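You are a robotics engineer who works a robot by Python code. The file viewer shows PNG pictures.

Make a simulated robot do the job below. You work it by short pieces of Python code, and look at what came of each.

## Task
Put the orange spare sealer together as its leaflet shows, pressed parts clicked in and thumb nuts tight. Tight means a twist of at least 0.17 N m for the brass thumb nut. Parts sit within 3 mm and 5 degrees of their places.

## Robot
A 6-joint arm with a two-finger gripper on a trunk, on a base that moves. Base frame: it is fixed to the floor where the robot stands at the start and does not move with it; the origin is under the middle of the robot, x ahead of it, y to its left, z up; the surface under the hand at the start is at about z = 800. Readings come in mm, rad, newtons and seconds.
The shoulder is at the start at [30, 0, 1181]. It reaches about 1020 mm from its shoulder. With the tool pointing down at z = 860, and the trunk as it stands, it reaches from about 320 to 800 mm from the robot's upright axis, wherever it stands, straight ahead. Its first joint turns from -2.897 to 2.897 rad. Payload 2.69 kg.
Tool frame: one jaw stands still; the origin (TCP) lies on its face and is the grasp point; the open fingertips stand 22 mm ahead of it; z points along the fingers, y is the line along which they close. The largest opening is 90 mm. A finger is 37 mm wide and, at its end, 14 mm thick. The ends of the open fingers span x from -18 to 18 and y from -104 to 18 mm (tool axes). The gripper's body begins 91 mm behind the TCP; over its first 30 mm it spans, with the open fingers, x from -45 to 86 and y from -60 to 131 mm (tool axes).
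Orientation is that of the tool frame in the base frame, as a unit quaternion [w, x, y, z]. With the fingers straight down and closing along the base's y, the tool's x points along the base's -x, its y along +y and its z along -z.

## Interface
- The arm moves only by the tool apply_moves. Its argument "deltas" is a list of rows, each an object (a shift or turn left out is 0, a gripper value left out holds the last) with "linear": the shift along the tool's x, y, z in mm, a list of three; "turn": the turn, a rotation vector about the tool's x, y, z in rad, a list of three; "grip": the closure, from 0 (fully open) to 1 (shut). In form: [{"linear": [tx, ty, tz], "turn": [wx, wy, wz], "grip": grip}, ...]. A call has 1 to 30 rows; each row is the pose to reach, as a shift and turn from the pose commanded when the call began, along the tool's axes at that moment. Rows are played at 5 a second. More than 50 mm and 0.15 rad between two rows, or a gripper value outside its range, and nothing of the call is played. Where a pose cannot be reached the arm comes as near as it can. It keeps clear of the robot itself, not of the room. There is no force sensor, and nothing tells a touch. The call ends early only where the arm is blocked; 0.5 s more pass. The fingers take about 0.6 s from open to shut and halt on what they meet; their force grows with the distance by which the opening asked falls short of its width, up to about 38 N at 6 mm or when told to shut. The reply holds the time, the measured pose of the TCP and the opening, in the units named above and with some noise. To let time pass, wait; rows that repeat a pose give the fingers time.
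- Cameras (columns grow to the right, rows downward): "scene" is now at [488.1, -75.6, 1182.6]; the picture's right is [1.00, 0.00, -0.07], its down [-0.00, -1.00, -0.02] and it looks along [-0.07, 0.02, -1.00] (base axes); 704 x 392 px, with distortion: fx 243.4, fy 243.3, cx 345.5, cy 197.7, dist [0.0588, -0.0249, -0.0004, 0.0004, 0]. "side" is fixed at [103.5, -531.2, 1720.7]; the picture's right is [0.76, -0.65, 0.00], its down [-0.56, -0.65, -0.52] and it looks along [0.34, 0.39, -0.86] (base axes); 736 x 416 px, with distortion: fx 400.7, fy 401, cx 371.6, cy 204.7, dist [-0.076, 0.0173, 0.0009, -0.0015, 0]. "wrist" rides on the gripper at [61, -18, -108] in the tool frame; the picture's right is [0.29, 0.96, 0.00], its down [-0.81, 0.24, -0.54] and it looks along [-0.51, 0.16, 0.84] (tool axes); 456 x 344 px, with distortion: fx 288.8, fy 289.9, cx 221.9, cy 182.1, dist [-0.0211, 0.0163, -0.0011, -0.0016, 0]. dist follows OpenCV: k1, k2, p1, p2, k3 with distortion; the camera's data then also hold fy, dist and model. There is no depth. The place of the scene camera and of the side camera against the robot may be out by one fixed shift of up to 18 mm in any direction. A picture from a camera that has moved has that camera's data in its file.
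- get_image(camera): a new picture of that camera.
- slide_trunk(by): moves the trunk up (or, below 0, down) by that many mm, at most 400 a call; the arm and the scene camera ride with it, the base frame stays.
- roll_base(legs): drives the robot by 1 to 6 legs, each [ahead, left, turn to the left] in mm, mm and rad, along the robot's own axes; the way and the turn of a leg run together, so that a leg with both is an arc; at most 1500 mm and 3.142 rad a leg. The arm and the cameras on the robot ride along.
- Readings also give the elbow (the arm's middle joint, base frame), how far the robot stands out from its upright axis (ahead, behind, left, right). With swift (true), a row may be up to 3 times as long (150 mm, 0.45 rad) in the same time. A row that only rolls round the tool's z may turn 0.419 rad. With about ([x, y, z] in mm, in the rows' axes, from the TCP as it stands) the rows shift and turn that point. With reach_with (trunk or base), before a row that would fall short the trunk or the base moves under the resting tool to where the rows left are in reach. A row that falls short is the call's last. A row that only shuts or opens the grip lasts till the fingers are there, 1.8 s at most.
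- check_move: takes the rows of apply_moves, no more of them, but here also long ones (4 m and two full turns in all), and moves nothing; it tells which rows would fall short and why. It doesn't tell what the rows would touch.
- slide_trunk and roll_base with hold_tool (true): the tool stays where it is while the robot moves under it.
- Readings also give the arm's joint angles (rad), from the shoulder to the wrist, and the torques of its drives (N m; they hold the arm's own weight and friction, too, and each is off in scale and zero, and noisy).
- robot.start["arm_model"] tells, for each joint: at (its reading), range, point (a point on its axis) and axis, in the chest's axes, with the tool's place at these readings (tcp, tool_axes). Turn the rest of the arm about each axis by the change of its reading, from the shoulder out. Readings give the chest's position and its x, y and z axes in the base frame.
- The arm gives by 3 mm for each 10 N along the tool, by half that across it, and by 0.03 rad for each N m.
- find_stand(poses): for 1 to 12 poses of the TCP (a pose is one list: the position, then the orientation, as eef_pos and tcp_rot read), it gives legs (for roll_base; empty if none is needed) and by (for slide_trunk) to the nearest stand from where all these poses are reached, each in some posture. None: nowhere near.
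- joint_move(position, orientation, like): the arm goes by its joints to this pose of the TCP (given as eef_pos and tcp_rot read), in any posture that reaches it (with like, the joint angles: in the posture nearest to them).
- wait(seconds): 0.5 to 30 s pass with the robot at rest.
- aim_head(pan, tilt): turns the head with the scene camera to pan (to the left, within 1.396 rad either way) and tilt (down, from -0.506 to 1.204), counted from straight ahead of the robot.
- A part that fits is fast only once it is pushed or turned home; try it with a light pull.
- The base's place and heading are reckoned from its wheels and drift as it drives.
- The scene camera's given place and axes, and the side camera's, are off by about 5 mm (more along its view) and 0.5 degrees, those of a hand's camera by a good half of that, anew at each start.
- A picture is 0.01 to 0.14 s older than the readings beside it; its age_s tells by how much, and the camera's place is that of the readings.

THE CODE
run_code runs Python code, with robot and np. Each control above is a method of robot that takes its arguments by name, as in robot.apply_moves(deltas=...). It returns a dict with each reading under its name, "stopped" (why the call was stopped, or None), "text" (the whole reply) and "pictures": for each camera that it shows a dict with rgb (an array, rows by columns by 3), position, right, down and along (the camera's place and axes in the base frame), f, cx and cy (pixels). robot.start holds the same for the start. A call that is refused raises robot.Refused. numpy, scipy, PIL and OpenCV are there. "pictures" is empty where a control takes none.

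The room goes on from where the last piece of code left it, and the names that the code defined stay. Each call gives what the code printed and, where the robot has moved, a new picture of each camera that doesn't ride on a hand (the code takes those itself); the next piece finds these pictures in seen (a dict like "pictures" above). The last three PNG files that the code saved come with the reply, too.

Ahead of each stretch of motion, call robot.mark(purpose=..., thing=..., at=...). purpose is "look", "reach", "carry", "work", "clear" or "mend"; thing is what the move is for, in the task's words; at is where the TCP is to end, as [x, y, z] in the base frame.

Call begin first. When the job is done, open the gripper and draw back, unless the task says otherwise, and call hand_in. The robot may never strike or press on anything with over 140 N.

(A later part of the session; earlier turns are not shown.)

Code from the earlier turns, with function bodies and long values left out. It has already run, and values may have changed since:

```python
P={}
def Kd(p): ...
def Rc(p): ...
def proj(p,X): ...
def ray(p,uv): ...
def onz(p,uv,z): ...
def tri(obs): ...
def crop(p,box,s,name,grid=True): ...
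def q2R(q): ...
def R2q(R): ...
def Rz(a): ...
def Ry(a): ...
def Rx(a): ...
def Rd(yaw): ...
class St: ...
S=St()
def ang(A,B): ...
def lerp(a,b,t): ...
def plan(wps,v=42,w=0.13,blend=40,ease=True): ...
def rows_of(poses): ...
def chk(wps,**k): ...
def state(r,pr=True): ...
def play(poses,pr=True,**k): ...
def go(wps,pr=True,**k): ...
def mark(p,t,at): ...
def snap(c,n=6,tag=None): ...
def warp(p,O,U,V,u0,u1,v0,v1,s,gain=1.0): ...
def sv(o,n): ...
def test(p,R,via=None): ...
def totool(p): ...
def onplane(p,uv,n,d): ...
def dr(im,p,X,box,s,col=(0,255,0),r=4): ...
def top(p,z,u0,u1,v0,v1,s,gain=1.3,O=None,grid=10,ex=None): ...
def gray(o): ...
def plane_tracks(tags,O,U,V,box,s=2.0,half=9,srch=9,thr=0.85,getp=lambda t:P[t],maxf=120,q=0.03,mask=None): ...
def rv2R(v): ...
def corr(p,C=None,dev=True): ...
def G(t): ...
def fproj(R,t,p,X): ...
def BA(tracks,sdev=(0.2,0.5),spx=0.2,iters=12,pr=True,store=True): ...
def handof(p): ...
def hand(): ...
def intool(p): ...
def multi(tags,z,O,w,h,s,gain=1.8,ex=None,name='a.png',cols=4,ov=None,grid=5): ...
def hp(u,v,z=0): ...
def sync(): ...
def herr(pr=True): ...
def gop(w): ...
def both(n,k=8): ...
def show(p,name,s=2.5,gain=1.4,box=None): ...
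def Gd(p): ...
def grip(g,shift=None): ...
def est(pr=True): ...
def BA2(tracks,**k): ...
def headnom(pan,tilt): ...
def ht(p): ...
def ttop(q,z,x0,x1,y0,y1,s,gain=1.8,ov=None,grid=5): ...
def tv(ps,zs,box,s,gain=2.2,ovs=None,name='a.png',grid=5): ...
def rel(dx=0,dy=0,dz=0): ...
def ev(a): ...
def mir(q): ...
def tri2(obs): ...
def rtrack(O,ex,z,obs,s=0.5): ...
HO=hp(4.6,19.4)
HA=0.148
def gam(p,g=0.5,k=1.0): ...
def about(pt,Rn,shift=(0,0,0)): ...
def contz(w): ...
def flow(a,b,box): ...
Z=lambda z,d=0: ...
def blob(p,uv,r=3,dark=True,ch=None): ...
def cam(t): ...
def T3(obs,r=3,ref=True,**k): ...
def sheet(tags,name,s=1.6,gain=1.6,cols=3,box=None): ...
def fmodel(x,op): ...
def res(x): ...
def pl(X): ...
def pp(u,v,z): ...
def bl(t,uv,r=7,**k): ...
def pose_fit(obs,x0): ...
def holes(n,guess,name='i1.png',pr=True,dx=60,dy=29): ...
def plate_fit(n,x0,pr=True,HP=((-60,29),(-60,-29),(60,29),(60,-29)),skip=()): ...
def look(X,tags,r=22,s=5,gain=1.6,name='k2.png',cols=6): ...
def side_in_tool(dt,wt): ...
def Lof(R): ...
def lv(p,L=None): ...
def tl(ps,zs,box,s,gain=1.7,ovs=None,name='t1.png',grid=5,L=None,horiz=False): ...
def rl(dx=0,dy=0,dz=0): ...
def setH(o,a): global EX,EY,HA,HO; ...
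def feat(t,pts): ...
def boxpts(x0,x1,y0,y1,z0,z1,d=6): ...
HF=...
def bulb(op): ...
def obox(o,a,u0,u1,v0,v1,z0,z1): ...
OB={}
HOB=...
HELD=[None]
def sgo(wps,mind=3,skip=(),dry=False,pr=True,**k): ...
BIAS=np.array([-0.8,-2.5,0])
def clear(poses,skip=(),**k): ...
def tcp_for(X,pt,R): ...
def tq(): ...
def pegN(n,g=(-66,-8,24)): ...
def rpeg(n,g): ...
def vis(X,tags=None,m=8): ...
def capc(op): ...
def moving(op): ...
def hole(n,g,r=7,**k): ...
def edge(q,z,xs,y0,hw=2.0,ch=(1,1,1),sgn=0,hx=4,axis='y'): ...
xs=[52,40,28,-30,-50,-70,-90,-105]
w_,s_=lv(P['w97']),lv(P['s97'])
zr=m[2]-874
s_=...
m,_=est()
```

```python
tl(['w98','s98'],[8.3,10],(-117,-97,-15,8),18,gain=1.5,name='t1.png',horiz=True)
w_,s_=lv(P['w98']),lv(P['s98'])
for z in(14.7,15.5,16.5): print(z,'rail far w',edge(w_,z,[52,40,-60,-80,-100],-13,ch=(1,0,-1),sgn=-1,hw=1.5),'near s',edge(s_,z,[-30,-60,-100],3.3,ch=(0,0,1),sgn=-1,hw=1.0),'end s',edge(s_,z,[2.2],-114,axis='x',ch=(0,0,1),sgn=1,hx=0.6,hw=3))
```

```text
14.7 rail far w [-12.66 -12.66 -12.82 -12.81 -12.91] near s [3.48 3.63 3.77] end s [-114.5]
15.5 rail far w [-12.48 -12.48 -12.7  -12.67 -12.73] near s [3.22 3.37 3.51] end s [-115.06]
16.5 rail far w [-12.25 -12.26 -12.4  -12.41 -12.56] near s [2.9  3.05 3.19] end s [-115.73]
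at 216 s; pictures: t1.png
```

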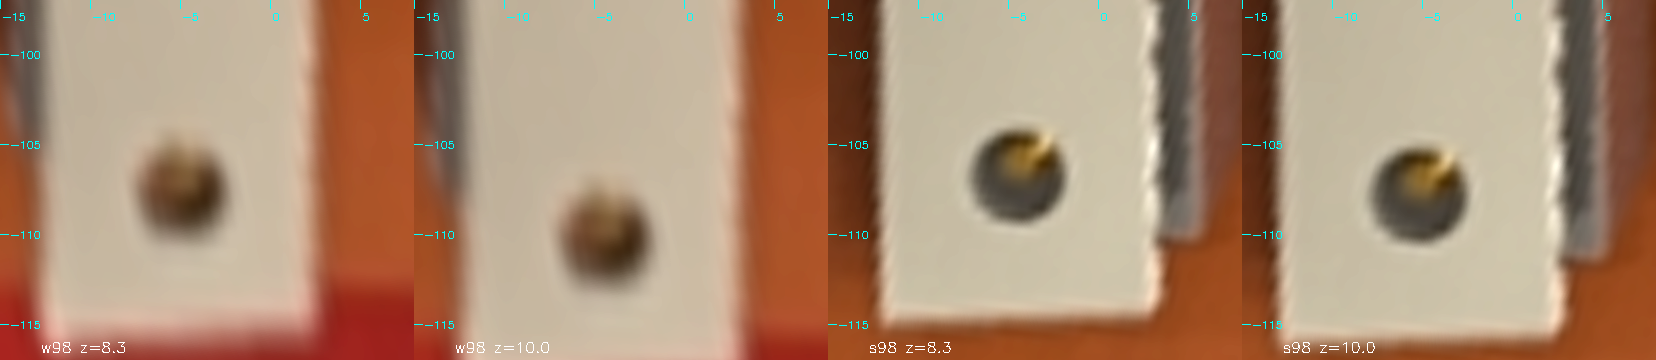

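```python
play([(rl(0,0,1.0),S.R,S.g),(rl(0,0,0.5),S.R,gop(16.5)),(rl(0,0.8,-1),S.R,gop(21))])
both(99); m,_=est()
tl(['w99','s99'],[m[2]-875.5],(-125,65,-30,30),5,gain=1.3,name='t1.png',horiz=True,grid=10)
snap('side',8,'d99'); look(hp(0,-107,877),['d98','d99'],r=30,s=8,name='t2.png')
```

```text
t 217.3 pos [299.7 168.5 888.8] err [ 0.14 -0.54  1.7 ] rerr [-0.001, 0.002, 0.001] open 20.8 stop None 
  q [-0.684, 0.822, 0.0, 1.806, 0.185, 0.714, -1.171] tq [-0.66, -26.17, 0.21, -5.4, 0.06, 0.5, -0.01]
hand [299.66 168.2  888.6 ] - cmd [ 0.1  -0.84  1.5 ] cam-eef [-0.12 -0.86 -0.58] rot mrad [2.11 0.33 0.53]
at 217 s; pictures: scene, side, t1.png, t2.png
```

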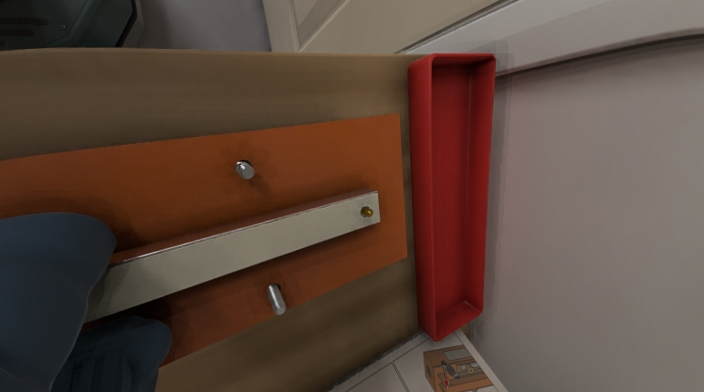

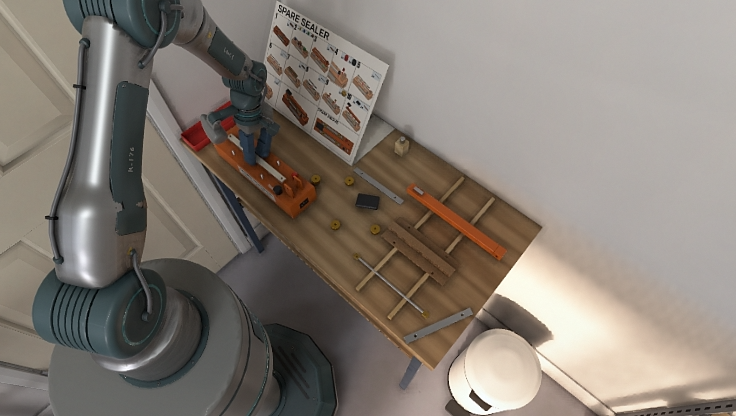

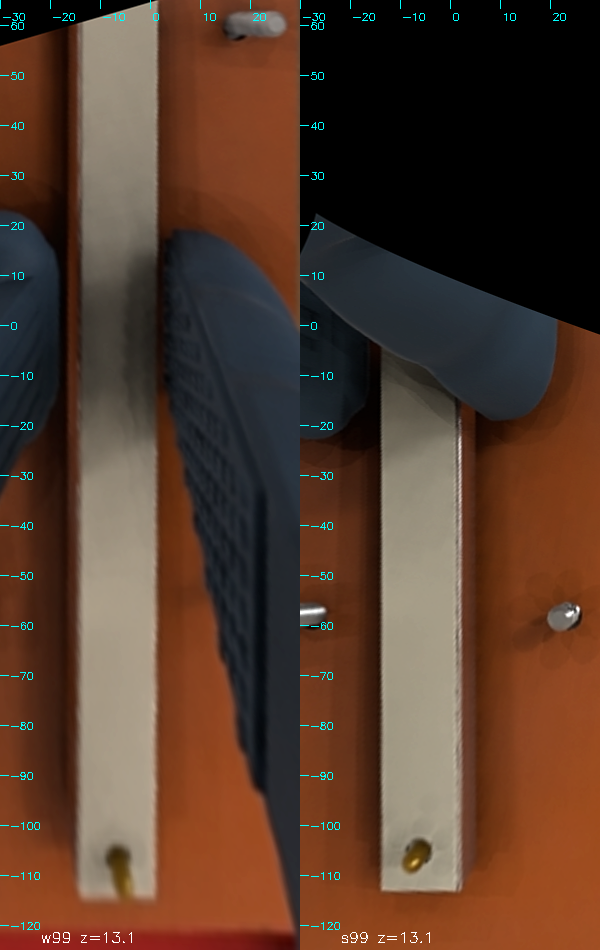

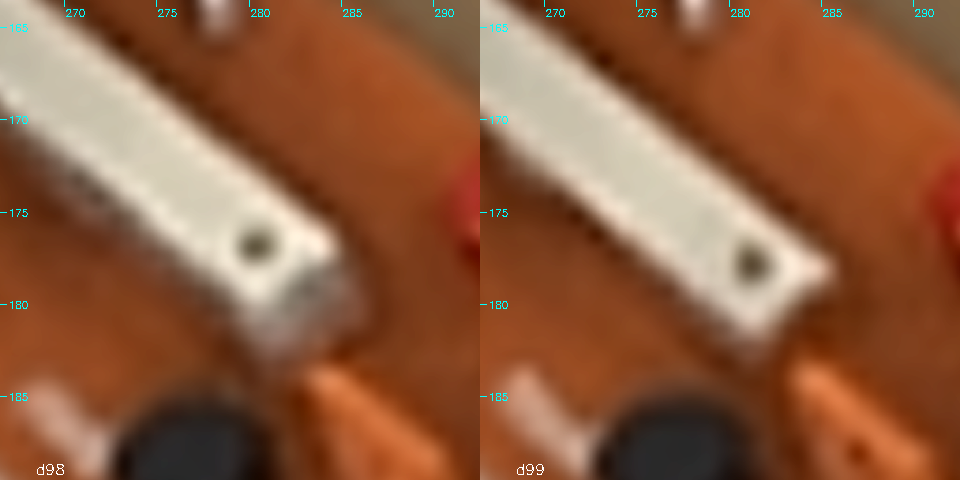

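```python
HELD[0]=None; HOB['rail']=(-8,8,-115,115,864,875.5)
m,R=est(False); o=m+Lof(S.R)@np.array([1.2,-6.0,0]); print(o,HO); setH(o,HA+0.001)
e1=P['w91']['hand']; L91=Lof(P['w91']['cmd'][1])
EYE=np.array([309.08,-315.63,840.95])+L91@np.array([-100.5,-49.05,28.35]); WA=0.149-0.019; print(EYE)
OB['wire']=obox(EYE,WA,-2.2,2.2,-221,0,811,812.6); OB['eye']=obox(EYE,WA,-6,6,-7,7,811,812.6)
TW=0.275
Lw=Rd(WA-np.pi/2); Rw=Lw@Rx(-TW)
yw=22*np.sin(TW)-11.7*np.tan(TW)-6
gw=np.r_[EYE[:2],801.5+22*np.cos(TW)]-Lw@np.array([0,yw,0])-BIAS; print(yw,gw)
mark('clear','cream strip',S.p+[0,0,50])
Rmid=Rd(0.3)@Rx(-0.25)
wps=[(S.p+[0,-3,52],None,None,20),(np.array([325,-20,945.]),Rmid,gop(19)),(gw+Lw@[0,2,-55],Rw,gop(19)),(gw+Lw@[0,2,-19],Rw,gop(19),16)]
mark('reach','heating wire',gw)
if sgo(wps,blend=22,w=0.148,mind=2,skip=[('fixed','rail'),('moving','rail')]):
    both(100); est()
    show(P['w100'],'h1.png',2.5,1.4); show(P['s100'],'h2.png',2,1.6)
    tl(['w100','s100'],[28.7],(-230,30,-30,30),4.5,gain=1.5,name='t1.png',horiz=True,grid=10)
```

```text
[305.76 167.81 888.6 ] [304.82 168.77   0.  ]
[ 342.67 -208.96  812.6 ]
-3.3271061873793424 [ 346.77 -206.03  822.67]
clearance: ['moving/housing 6.1 @1/26', 'fixed/housing 7.1 @1/26', 'fixed/eye 9.5 @26/26', 'moving/eye 11.0 @26/26', 'fixed/wire 12.1 @26/26', 'moving/wire 13.6 @26/26']
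26 rows; would fall short: row 24, 25, 26 (row 24: joint 4 at its end (1 is at the shoulder); short by 3.0 mm and 0.349 rad; another posture of the arm reaches the last pose; with reach_with the robot looks for a place from which the rows are in reach)
NOT MOVED
at 217 s; pictures: scene, side
```

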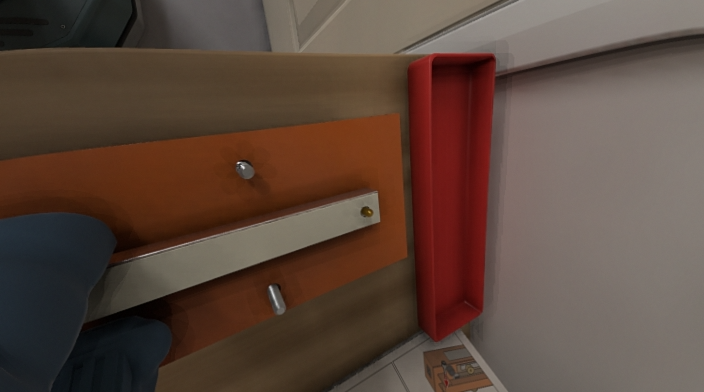

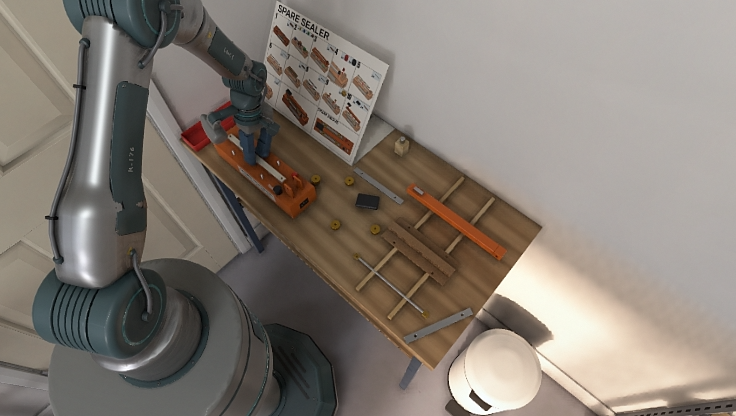

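```python
Lw=Rd(WA+np.pi/2); Rw=Lw@Rx(-TW)
gw=np.r_[EYE[:2],801.5+22*np.cos(TW)]-Lw@np.array([0,yw,0])-BIAS; print(yw,gw)
wps=[(S.p+[0,-3,52],None,None,20),(np.array([330,-60,942.]),Rw,gop(19)),(gw+Lw@[0,2,-55],Rw,gop(19)),(gw+Lw@[0,2,-19],Rw,gop(19),16)]
mark('reach','heating wire',gw)
if sgo(wps,blend=22,mind=2,skip=[('fixed','rail'),('moving','rail')]):
    mark('look','heating wire',S.p)
    state(robot.aim_head(pan=0.6,tilt=0.5))
    HF['head']=np.vstack([boxpts(-35,78,45,102,-120,-50,14),boxpts(-22,22,35,122,-185,-120,14)])
    both(100); est(); print(ht(P['s100'])['position'],ht(P['s99'])['position'])
    show(P['w100'],'h1.png',2.5,1.4); show(P['s100'],'h2.png',2,1.6)
    tl(['w100','s100'],[28.7],(-20,230,-30,30),4.5,gain=1.5,name='t1.png',horiz=True,grid=10)
```

```text
-3.3271061873793424 [ 340.17 -206.89  822.67]
clearance: ['moving/housing 5.9 @1/15', 'fixed/housing 6.9 @1/15', 'fixed/eye 9.5 @15/15', 'moving/eye 11.0 @15/15', 'fixed/wire 12.1 @15/15', 'moving/wire 13.6 @15/15']
15 rows; every row is in reach
t 221.4 pos [ 337.3 -208.6  841.9] err [-0.89 -1.45  0.23] rerr [0.002, -0.0, -0.002] open 19.7 stop None 
  q [0.065, 0.841, 0.0, 2.025, -0.098, 0.545, -1.67] tq [-1.25, -23.79, 0.42, -3.67, -0.09, 0.61, -0.02]
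t 223.1 pos [ 337.2 -208.6  841.9] err [-0.99 -1.45  0.23] rerr [0.002, -0.0, -0.002] open 19.7 stop None 
  q [0.065, 0.841, 0.0, 2.025, -0.098, 0.545, -1.672] tq [-0.97, -25.07, 0.01, -3.48, -0.1, 0.52, 0.08]
hand [ 337.58 -209.17  841.38] - cmd [-0.61 -2.02 -0.3 ] cam-eef [ 1.08 -1.63 -1.5 ] rot mrad [ 0.14 -0.63 -4.73]
[ 65.    51.25 -73.83] [-51.14  51.06 -71.04]
at 223 s; pictures: scene, side, h1.png, h2.png, t1.png
```

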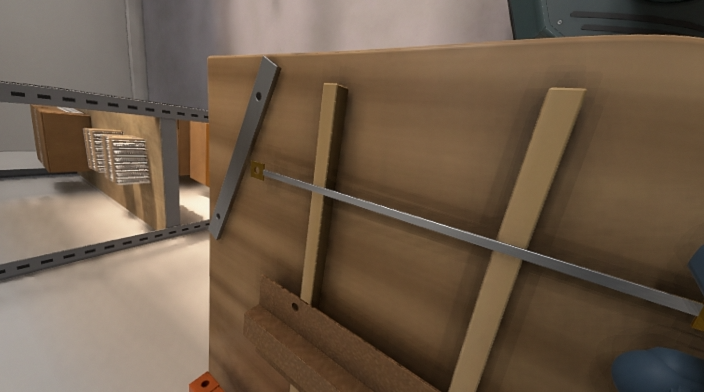

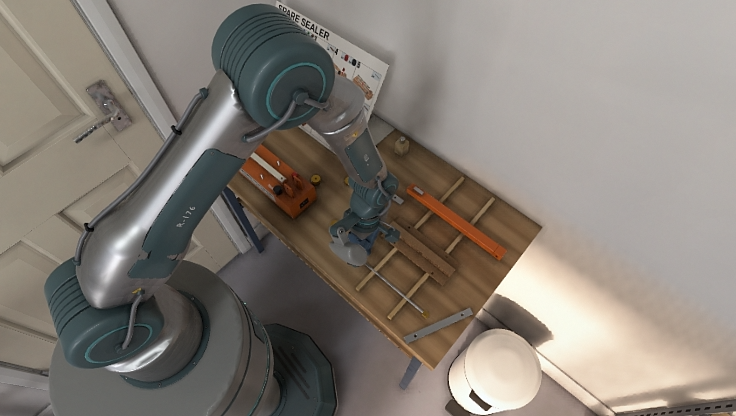

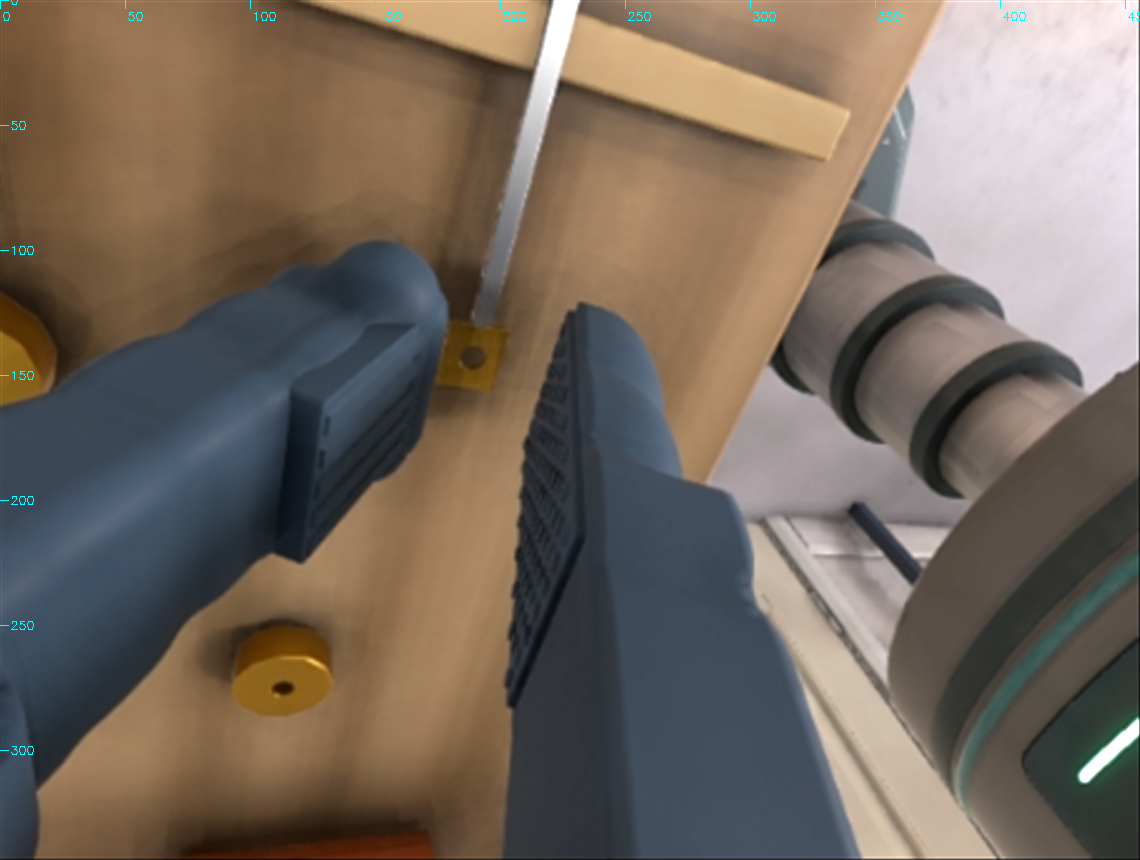

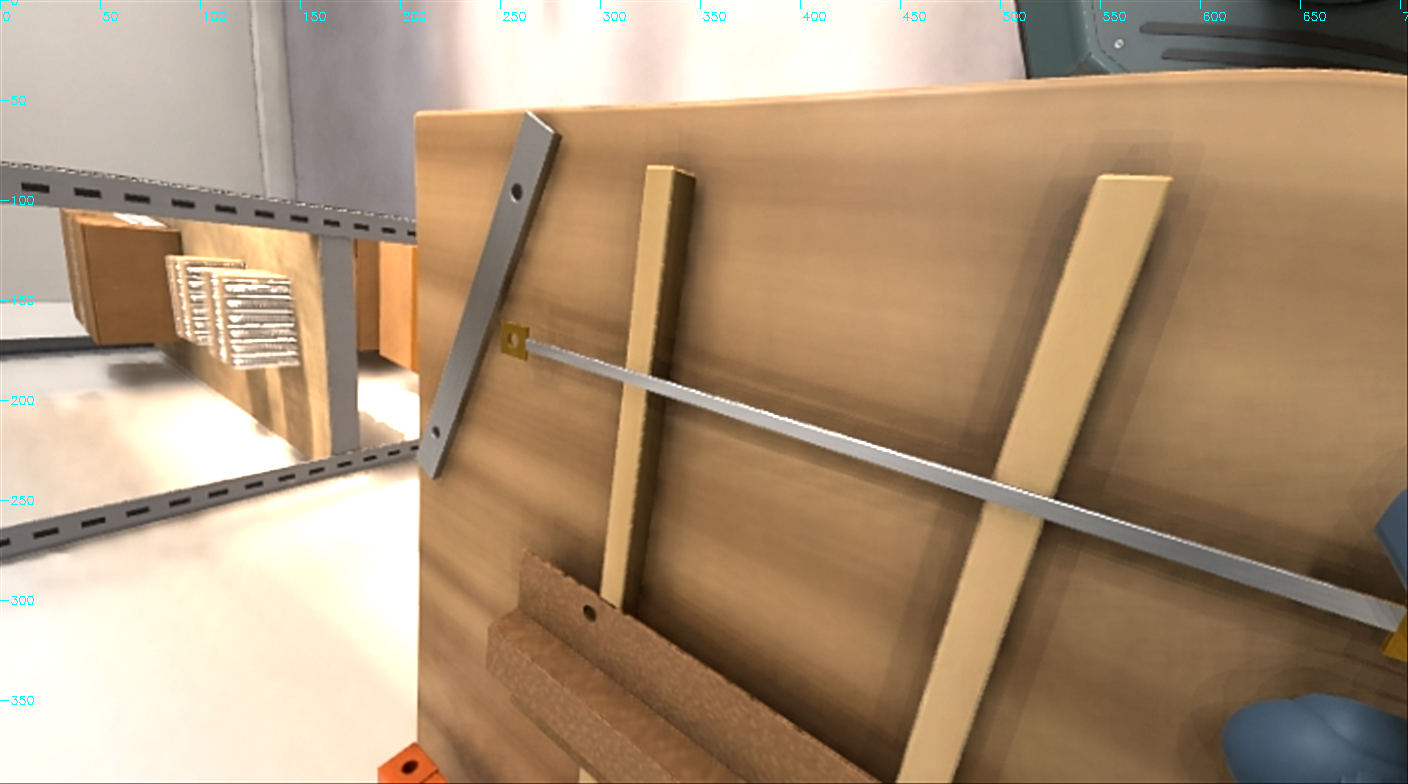

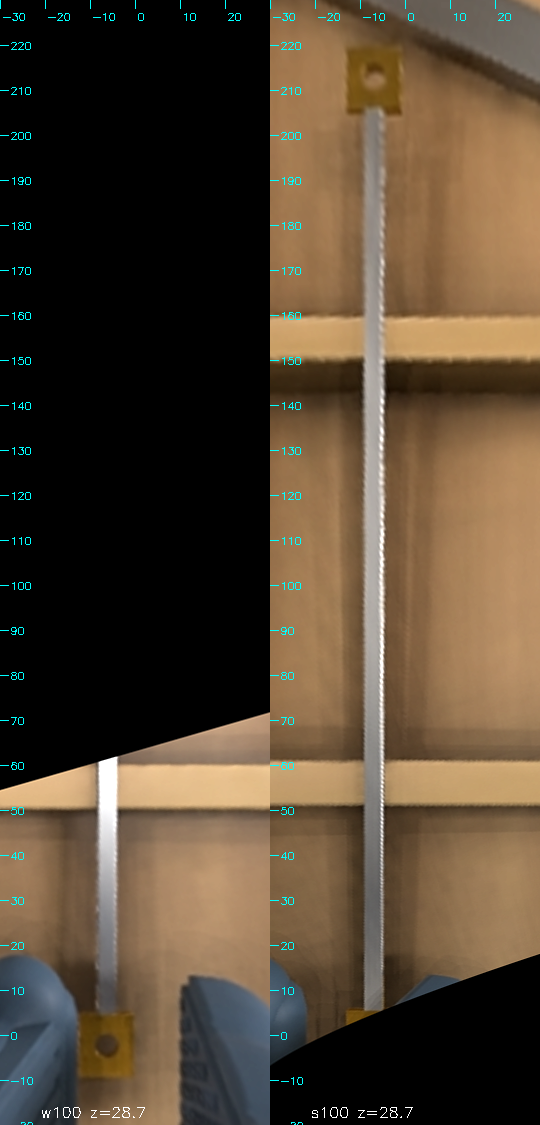

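```python
mark('reach','heating wire',rl(-2,-3,19))
go([(rl(-2,-1.4,12),None,gop(19),10),(rl(-2,-2.6,19.6),None,gop(16),5)],blend=3)
both(101); est()
tl(['w101','s101'],[9.5],(-20,230,-30,30),4.5,gain=1.5,name='t1.png',horiz=True,grid=10)
tl(['w101'],[9.5],(-15,25,-25,15),14,gain=1.8,name='t2.png')
w_,s_=lv(P['w101']),lv(P['s101'])
for z in (8.5,9.5,10.5): print(z,[edge(q,z,[45,35],y,hw=1.8,ch=(0,0,1),sgn=sg) for q in(w_,s_) for y,sg in((-6,1),(-1.6,-1))])
```

```text
t 224.2 pos [ 338.6 -206.5  822. ] err [-1.9  -1.67 -0.07] rerr [0.0, 0.001, -0.004] open 16.4 stop None 
  q [0.059, 0.89, 0.0, 2.0, -0.098, 0.522, -1.663] tq [-0.26, -24.03, 0.33, -3.05, -0.1, 0.45, 0.03]
hand [ 338.94 -206.74  822.26] - cmd [-1.57 -1.9   0.19] cam-eef [ 0.96 -0.67  0.75] rot mrad [ 1.03  1.28 -4.1 ]
8.5 [array([-5.76, -5.84]), array([-1.82, -1.8 ]), array([-6.1, -6.1]), array([-1.87, -1.87])]
9.5 [array([-5.41, -5.49]), array([-1.43, -1.41]), array([-6.48, -6.49]), array([-2.2 , -2.21])]
10.5 [array([-5.06, -5.13]), array([-1.03, -1.02]), array([-6.86, -6.87]), array([-2.54, -2.53])]
at 224 s; pictures: scene, side, t1.png, t2.png
```

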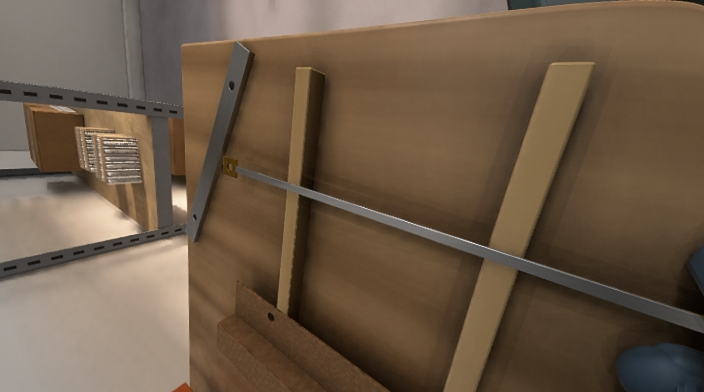

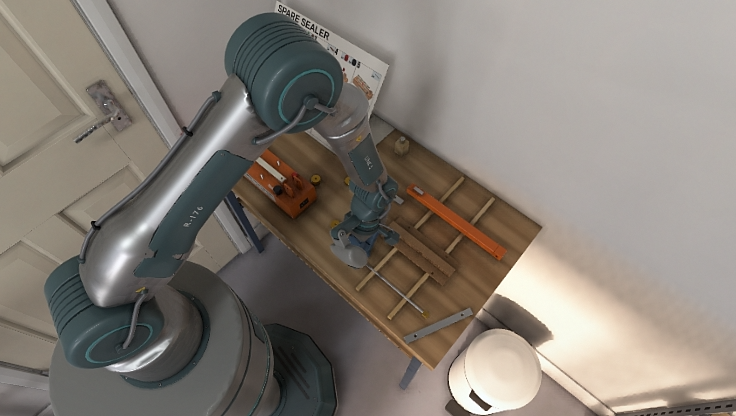

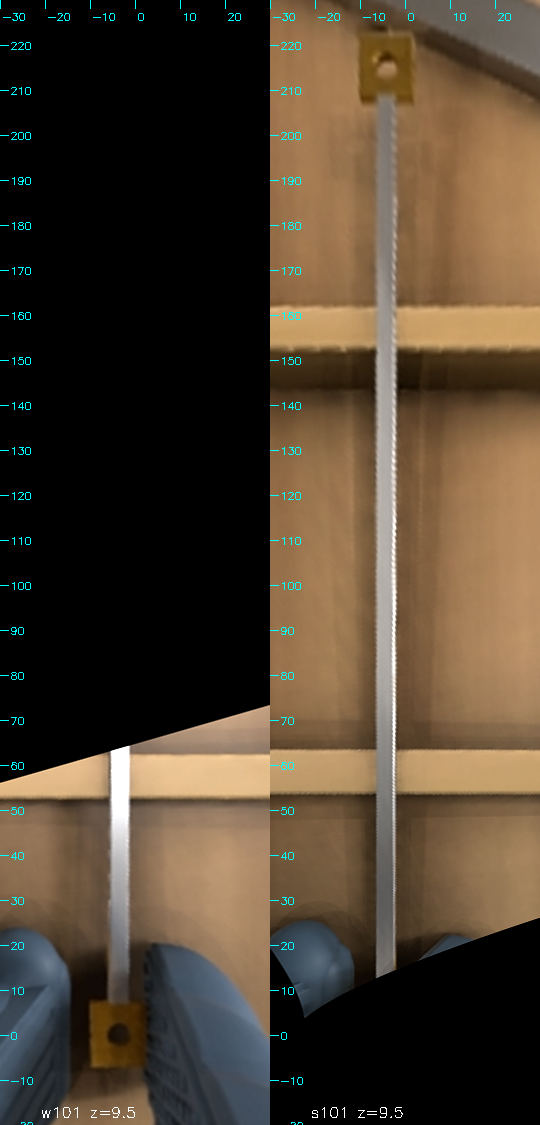

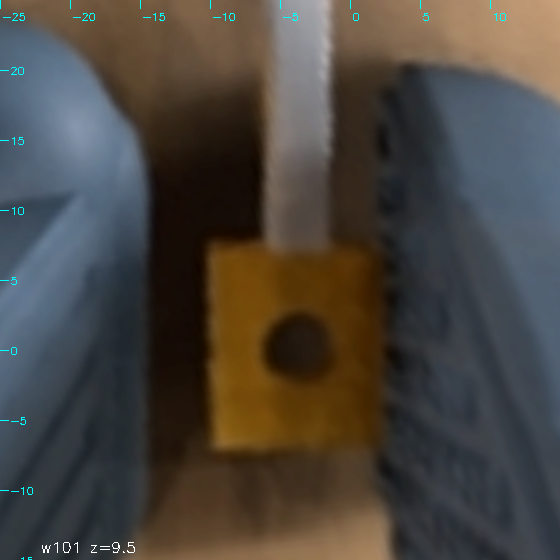

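```python
play([(S.p,S.R,gop(12.8)),(S.p,S.R,gop(8.8))])
both(102)
if S.op>9.4:
    mark('carry','heating wire',hp(-3,107,891))
    go([(S.p+[0,0,22],None,None,9)]); both(103); est()
    tl(['w102','w103','s102','s103'],[8.5],(-20,230,-30,30),4.5,gain=1.5,name='t1.png',horiz=True,grid=10)
    tl(['w102','w103'],[8.5],(-15,25,-25,15),14,gain=1.8,name='t2.png',horiz=True)
else: tl(['w102','s102'],[8.5],(-20,230,-30,30),4.5,gain=1.5,name='t1.png',horiz=True,grid=10)
```

```text
t 225.0 pos [ 339.8 -207.4  822.1] err [-0.7  -2.57  0.03] rerr [0.002, 0.005, -0.003] open 10.9 stop None 
  q [0.059, 0.892, 0.0, 1.997, -0.096, 0.525, -1.665] tq [-1.18, -24.23, 0.2, -3.6, -0.08, 0.55, 0.1]
t 226.2 pos [ 339.1 -207.3  842.9] err [-1.4  -2.47 -1.17] rerr [0.002, 0.002, -0.002] open 10.9 stop None 
  q [0.061, 0.84, 0.0, 2.018, -0.093, 0.557, -1.672] tq [-1.0, -25.02, 0.62, -3.6, 0.07, 0.53, 0.07]
hand [ 339.26 -207.32  843.34] - cmd [-1.24 -2.48 -0.73] cam-eef [ 0.46 -0.04  1.27] rot mrad [ 1.11  1.48 -2.68]
at 226 s; pictures: scene, side, t1.png, t2.png
```

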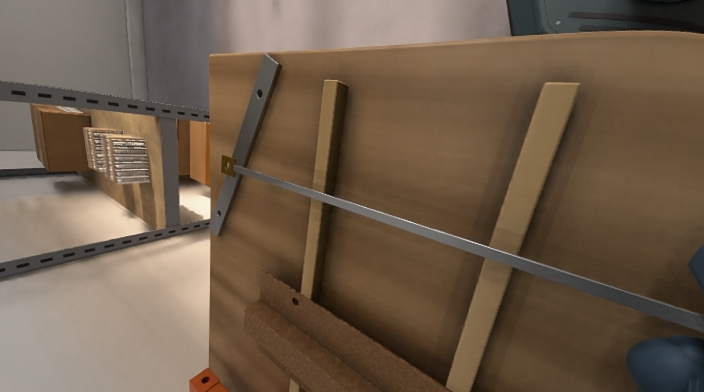

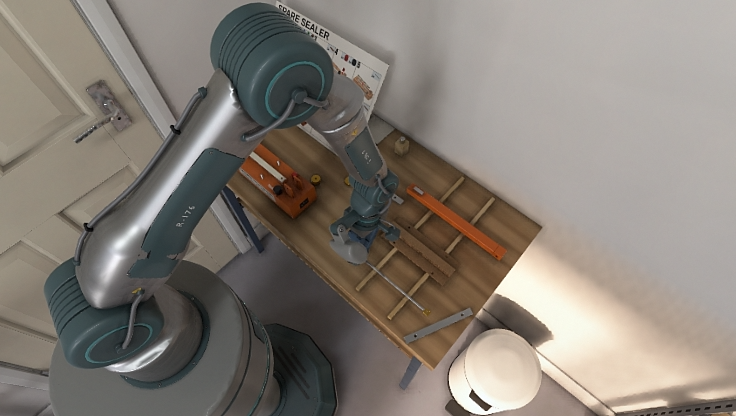

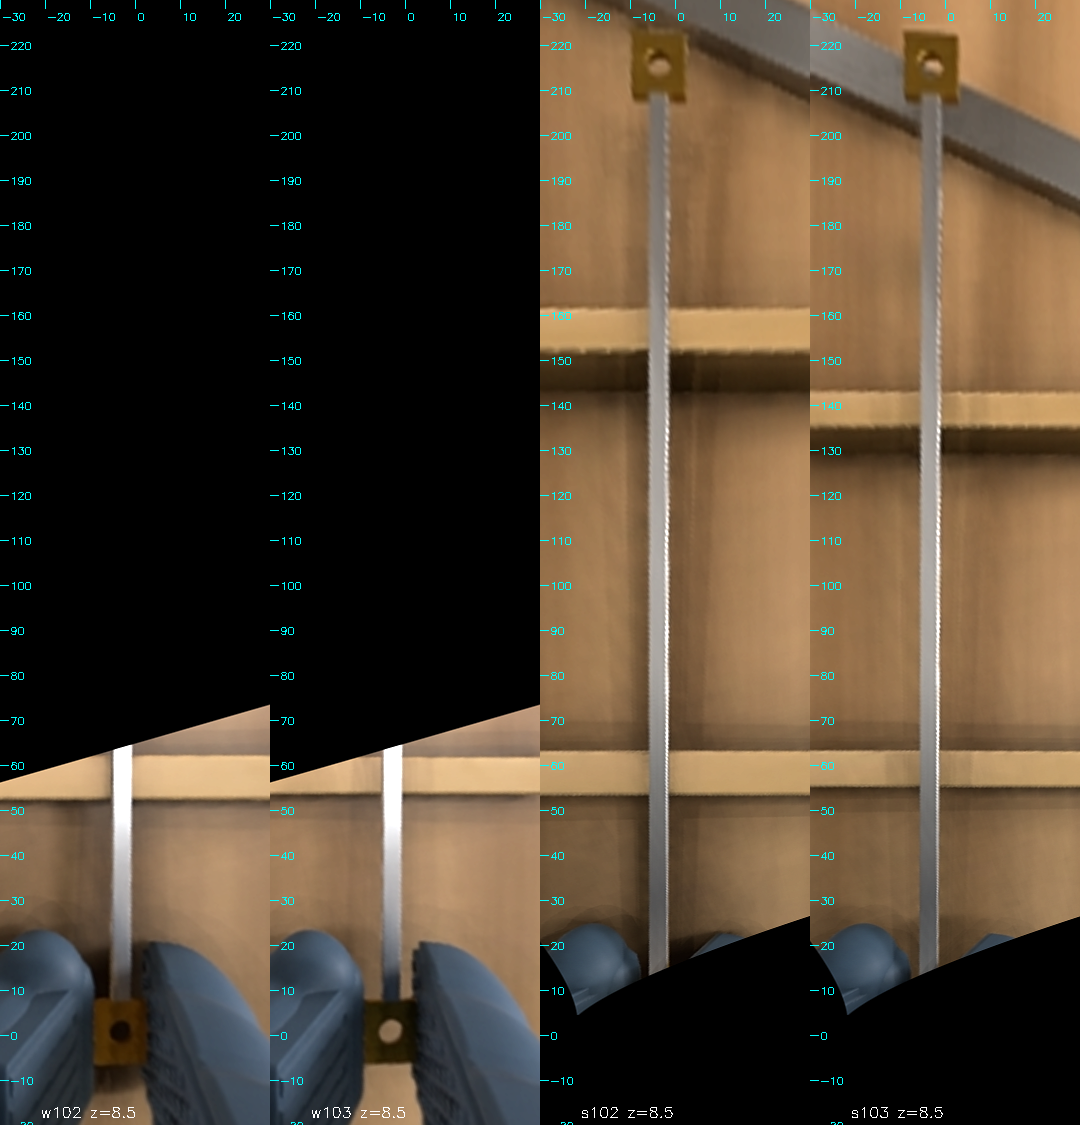

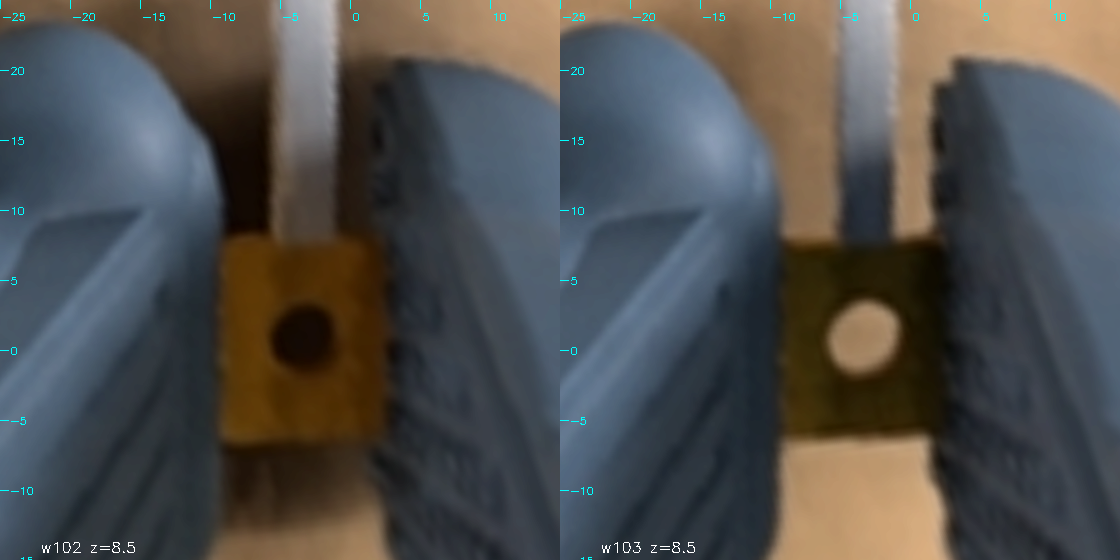

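```python
wb=Rx(TW)@np.array([0.8,-3.3,9.2])
HELD[0]=wb+np.vstack([boxpts(0,214,-2,2,-1,0,7),boxpts(-7,7,-6,6,-1,0,6),boxpts(207,221,-6,6,-1,0,6)])@Rx(TW).T
OB.pop('wire'); OB.pop('eye')
Lt=Rd(np.pi/2+HA); Rt=Lt@Ry(-0.026)@Rx(-TW)
pre=tcp_for(hp(4.5,107-19,897),wb,Rt); fin=tcp_for(hp(0,107,882.4),wb,Rt)
mark('carry','heating wire',fin)
wps=[(S.p+[0,45,95],None,None),(pre+[3,-25,34],Rt,None),(pre,Rt,None,13)]
if sgo(wps,blend=28,v=38):
    both(104); m,_=est()
    show(P['w104'],'h1.png',2.5,1.4); show(P['s104'],'h2.png',2,1.6)
    tl(['w104','s104'],[8.5,m[2]-875.5],(-40,230,-30,30),4.5,gain=1.3,name='t1.png',horiz=True,grid=10)
```

```text
clearance: ['held/brkF 4.3 @15/17', 'fixed/rpeg+ 4.5 @17/17', 'fixed/rail 9.1 @17/17', 'held/rpeg- 10.0 @17/17', 'held/brkN 12.5 @15/17', 'fixed/stud-29+60 12.8 @17/17']
17 rows; every row is in reach
t 230.5 pos [295.6 256.6 907.1] err [-0.29 -1.63  0.88] rerr [0.005, -0.002, -0.003] open 10.9 stop None 
  q [-0.785, 0.888, 0.0, 1.58, 0.244, 0.885, -1.094] tq [-0.91, -28.85, 0.32, -6.47, 0.15, 0.49, 0.02]
hand [295.87 257.03 907.09] - cmd [-0.02 -1.2   0.87] cam-eef [ 0.77  1.22 -0.02] rot mrad [ 3.39 -2.89 -3.61]
at 231 s; pictures: scene, side, h1.png, h2.png, t1.png
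```

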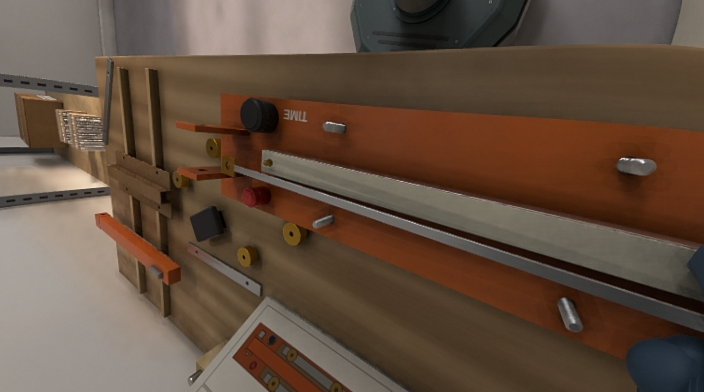

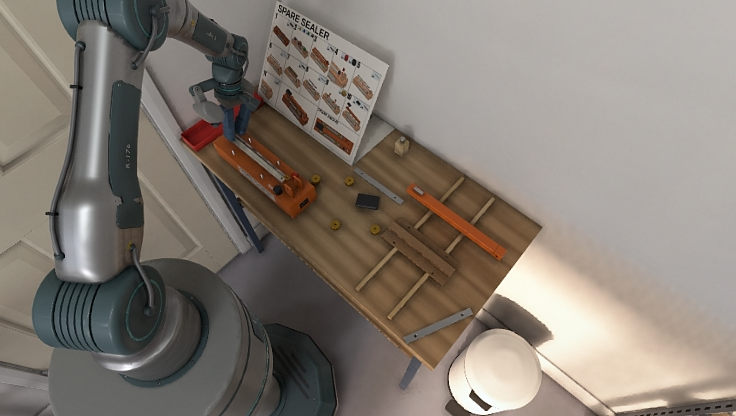

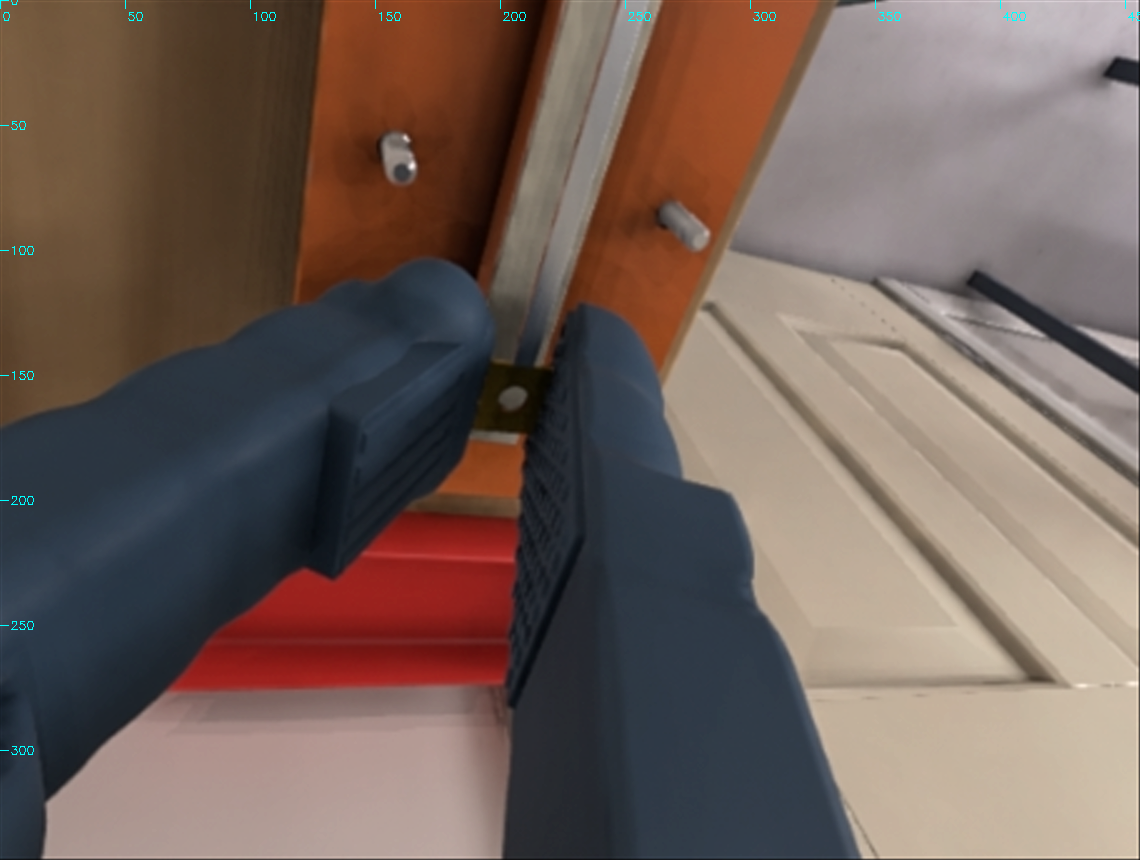

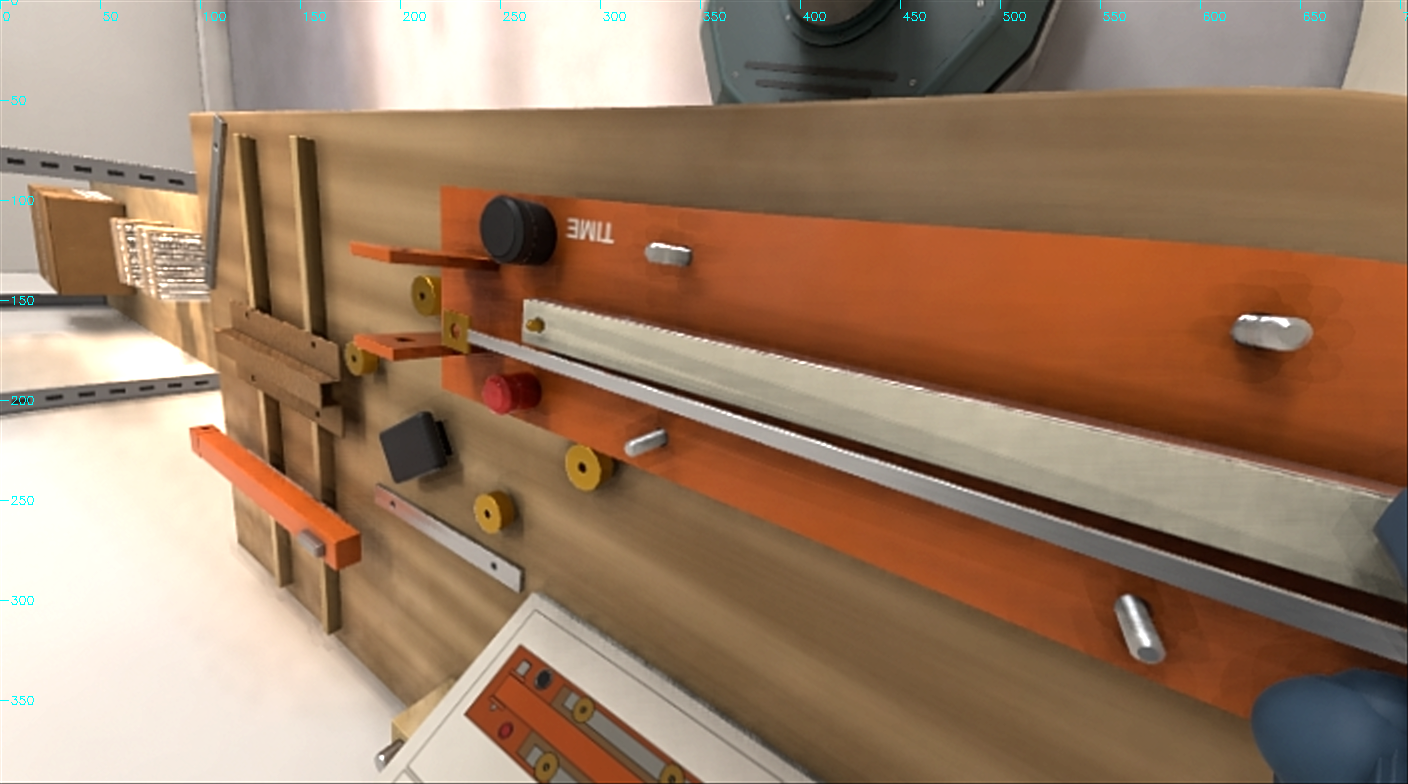

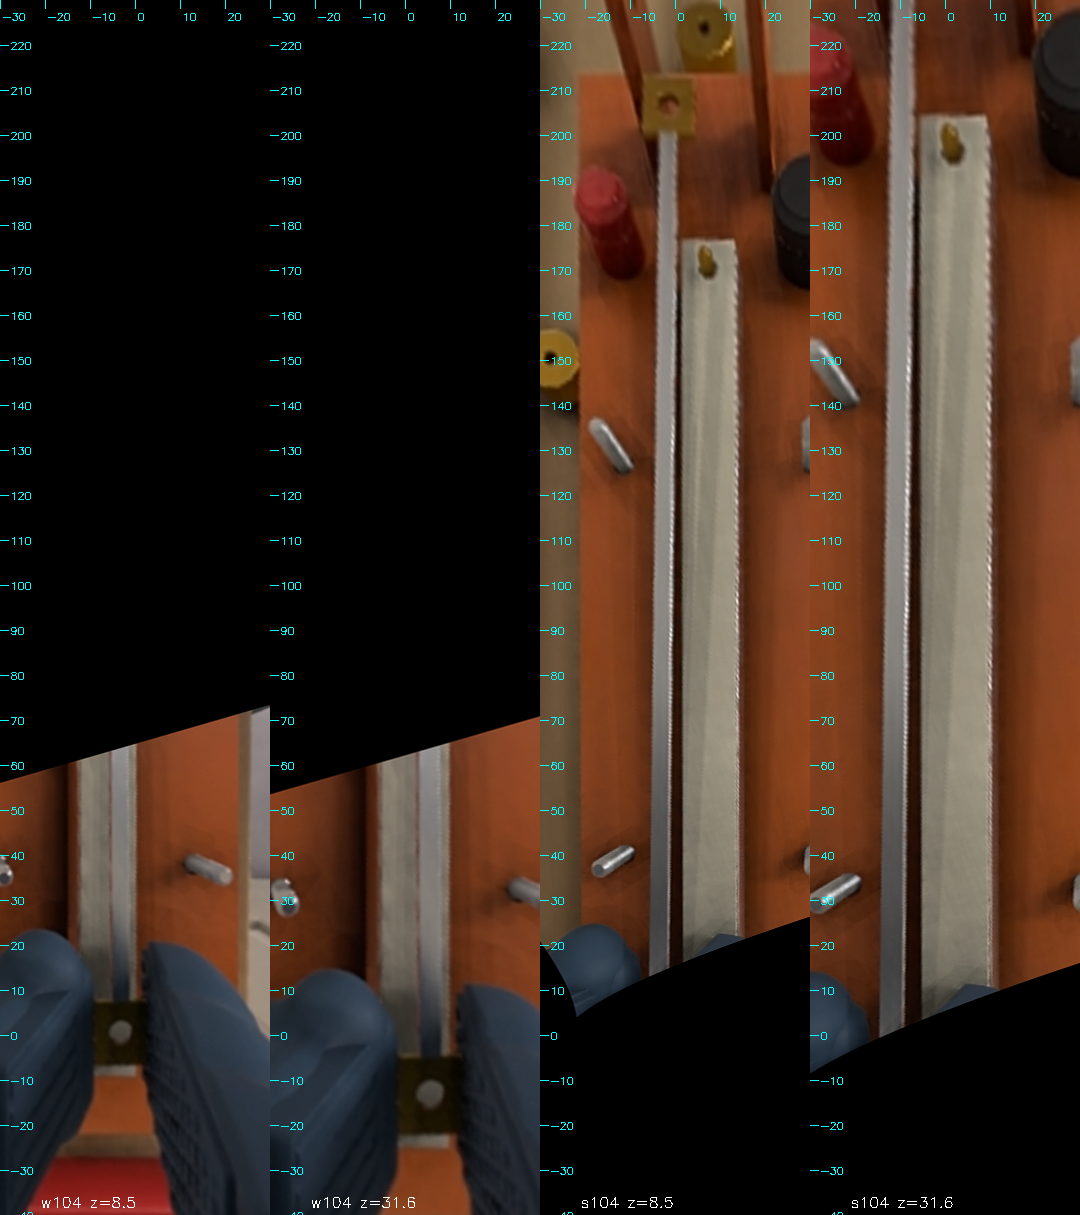

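```python
w_,s_=lv(P['w104']),lv(P['s104'])
stF=tri([(w_,(160.3,68.8)),(s_,(574,327))]); stN=tri([(w_,(280,95.5)),(s_,(651.3,166.5))]); print(stF,stN)
z=31.6
print('strip far w',edge(w_,z,[50,35,20],-6,ch=(0,0,1),sgn=1),'end',edge(w_,z,[1.5],-24.5,axis='x',ch=(0,0,1),sgn=1,hx=2))
print('strip s far',edge(s_,z,[30,60,100,150,190],-5.5,ch=(0,0,1),sgn=1),'near',edge(s_,z,[30,60,100,150,190],9.7,ch=(0,0,1),sgn=-1),'end',edge(s_,z,[6],204.3,axis='x',ch=(0,0,1),sgn=-1,hx=2,hw=3))
for x in(30,50,100,150,195):
    zz=8.3+0.026*x; print(x,'wire s',edge(s_,zz,[x],-5.6,ch=(0,0,1),sgn=1),edge(s_,zz,[x],-1.3,ch=(0,0,1),sgn=-1,hw=1.3))
tl(['s104'],[13.6,27.5,31.6],(180,230,-15,15),12,gain=1.5,name='t1.png',horiz=True)
tl(['w104'],[8.5,31.6],(-30,15,-15,15),12,gain=1.8,name='t2.png',horiz=True)
```

```text
(array([ 30.12, -26.73,  27.38]), [0.39, 0.39]) (array([30.15, 31.25, 27.11]), [0.32, 0.32])
strip far w [-6.12 -5.35 -5.3 ] end [-24.9]
strip s far [-5.33 -5.37 -5.48 -5.59 -5.63] near [10.43 10.36 10.19 10.17  9.87] end [204.35]
30 wire s [-5.86] [-1.38]
50 wire s [-5.81] [-1.39]
100 wire s [-5.77] [-1.32]
150 wire s [-5.66] [-1.21]
195 wire s [-5.56] [-1.3]
at 231 s; pictures: t1.png, t2.png
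```

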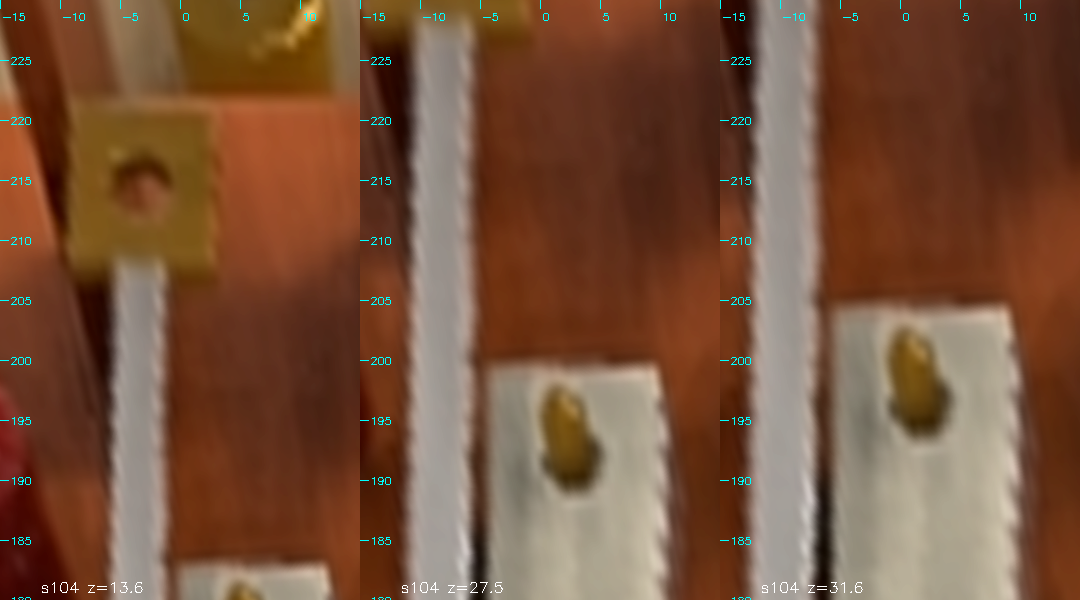

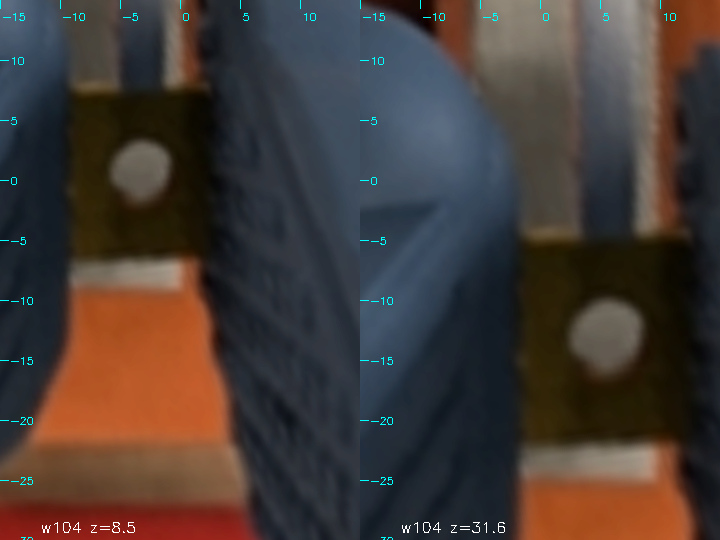

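```python
L_=Lof(S.R); Rn=L_@Rz(-0.0028)@L_.T@S.R
go([(rl(-17.7,5.5,3),Rn,None,9),(rl(-17.7,5.5,9),Rn,None,4)],blend=3)
both(105); m,_=est()
def wcheck(n):
    w_,s_=lv(P['w%s'%n]),lv(P['s%s'%n]); z0=P['w%s'%n]['hand'][0][2]-880
    o=[]
    for g in((47.8,-32.2),(47.8,25.8)):
        o.append(g)
    return w_,s_
z=m[2]-875.5
tl(['s105'],[13.7,z-4,z],(195,235,-18,12),12,gain=1.5,name='t1.png',horiz=True)
tl(['w105','s105'],[8.5,z-4.4],(-15,60,-45,40),5.2,gain=1.8,name='t2.png',horiz=True)
w_,s_=lv(P['w105']),lv(P['s105'])
print('strip far w',edge(w_,z,[50,35,20],-10.7,ch=(0,0,1),sgn=1,hw=1.2))
print('strip s near',edge(s_,z,[30,60,100,150,190],4.7,ch=(0,0,1),sgn=-1),'end',edge(s_,z,[2],222,axis='x',ch=(0,0,1),sgn=-1,hx=1,hw=3))
```

```text
t 231.9 pos [287.9 272.5 898.3] err [-0.16 -2.53  1.08] rerr [0.004, -0.001, -0.004] open 10.9 stop None 
  q [-0.812, 0.915, 0.0, 1.55, 0.25, 0.885, -1.073] tq [-0.08, -28.73, 0.49, -6.77, 0.27, 0.37, -0.01]
hand [287.92 273.03 898.33] - cmd [-0.14 -2.01  1.11] cam-eef [0.06 1.51 0.07] rot mrad [ 1.5  -1.02 -4.17]
strip far w [-11.48 -11.41 -10.68]
strip s near [5.06 5.06 5.02 5.01 5.01] end [220.36]
at 232 s; pictures: scene, side, t1.png, t2.png
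```

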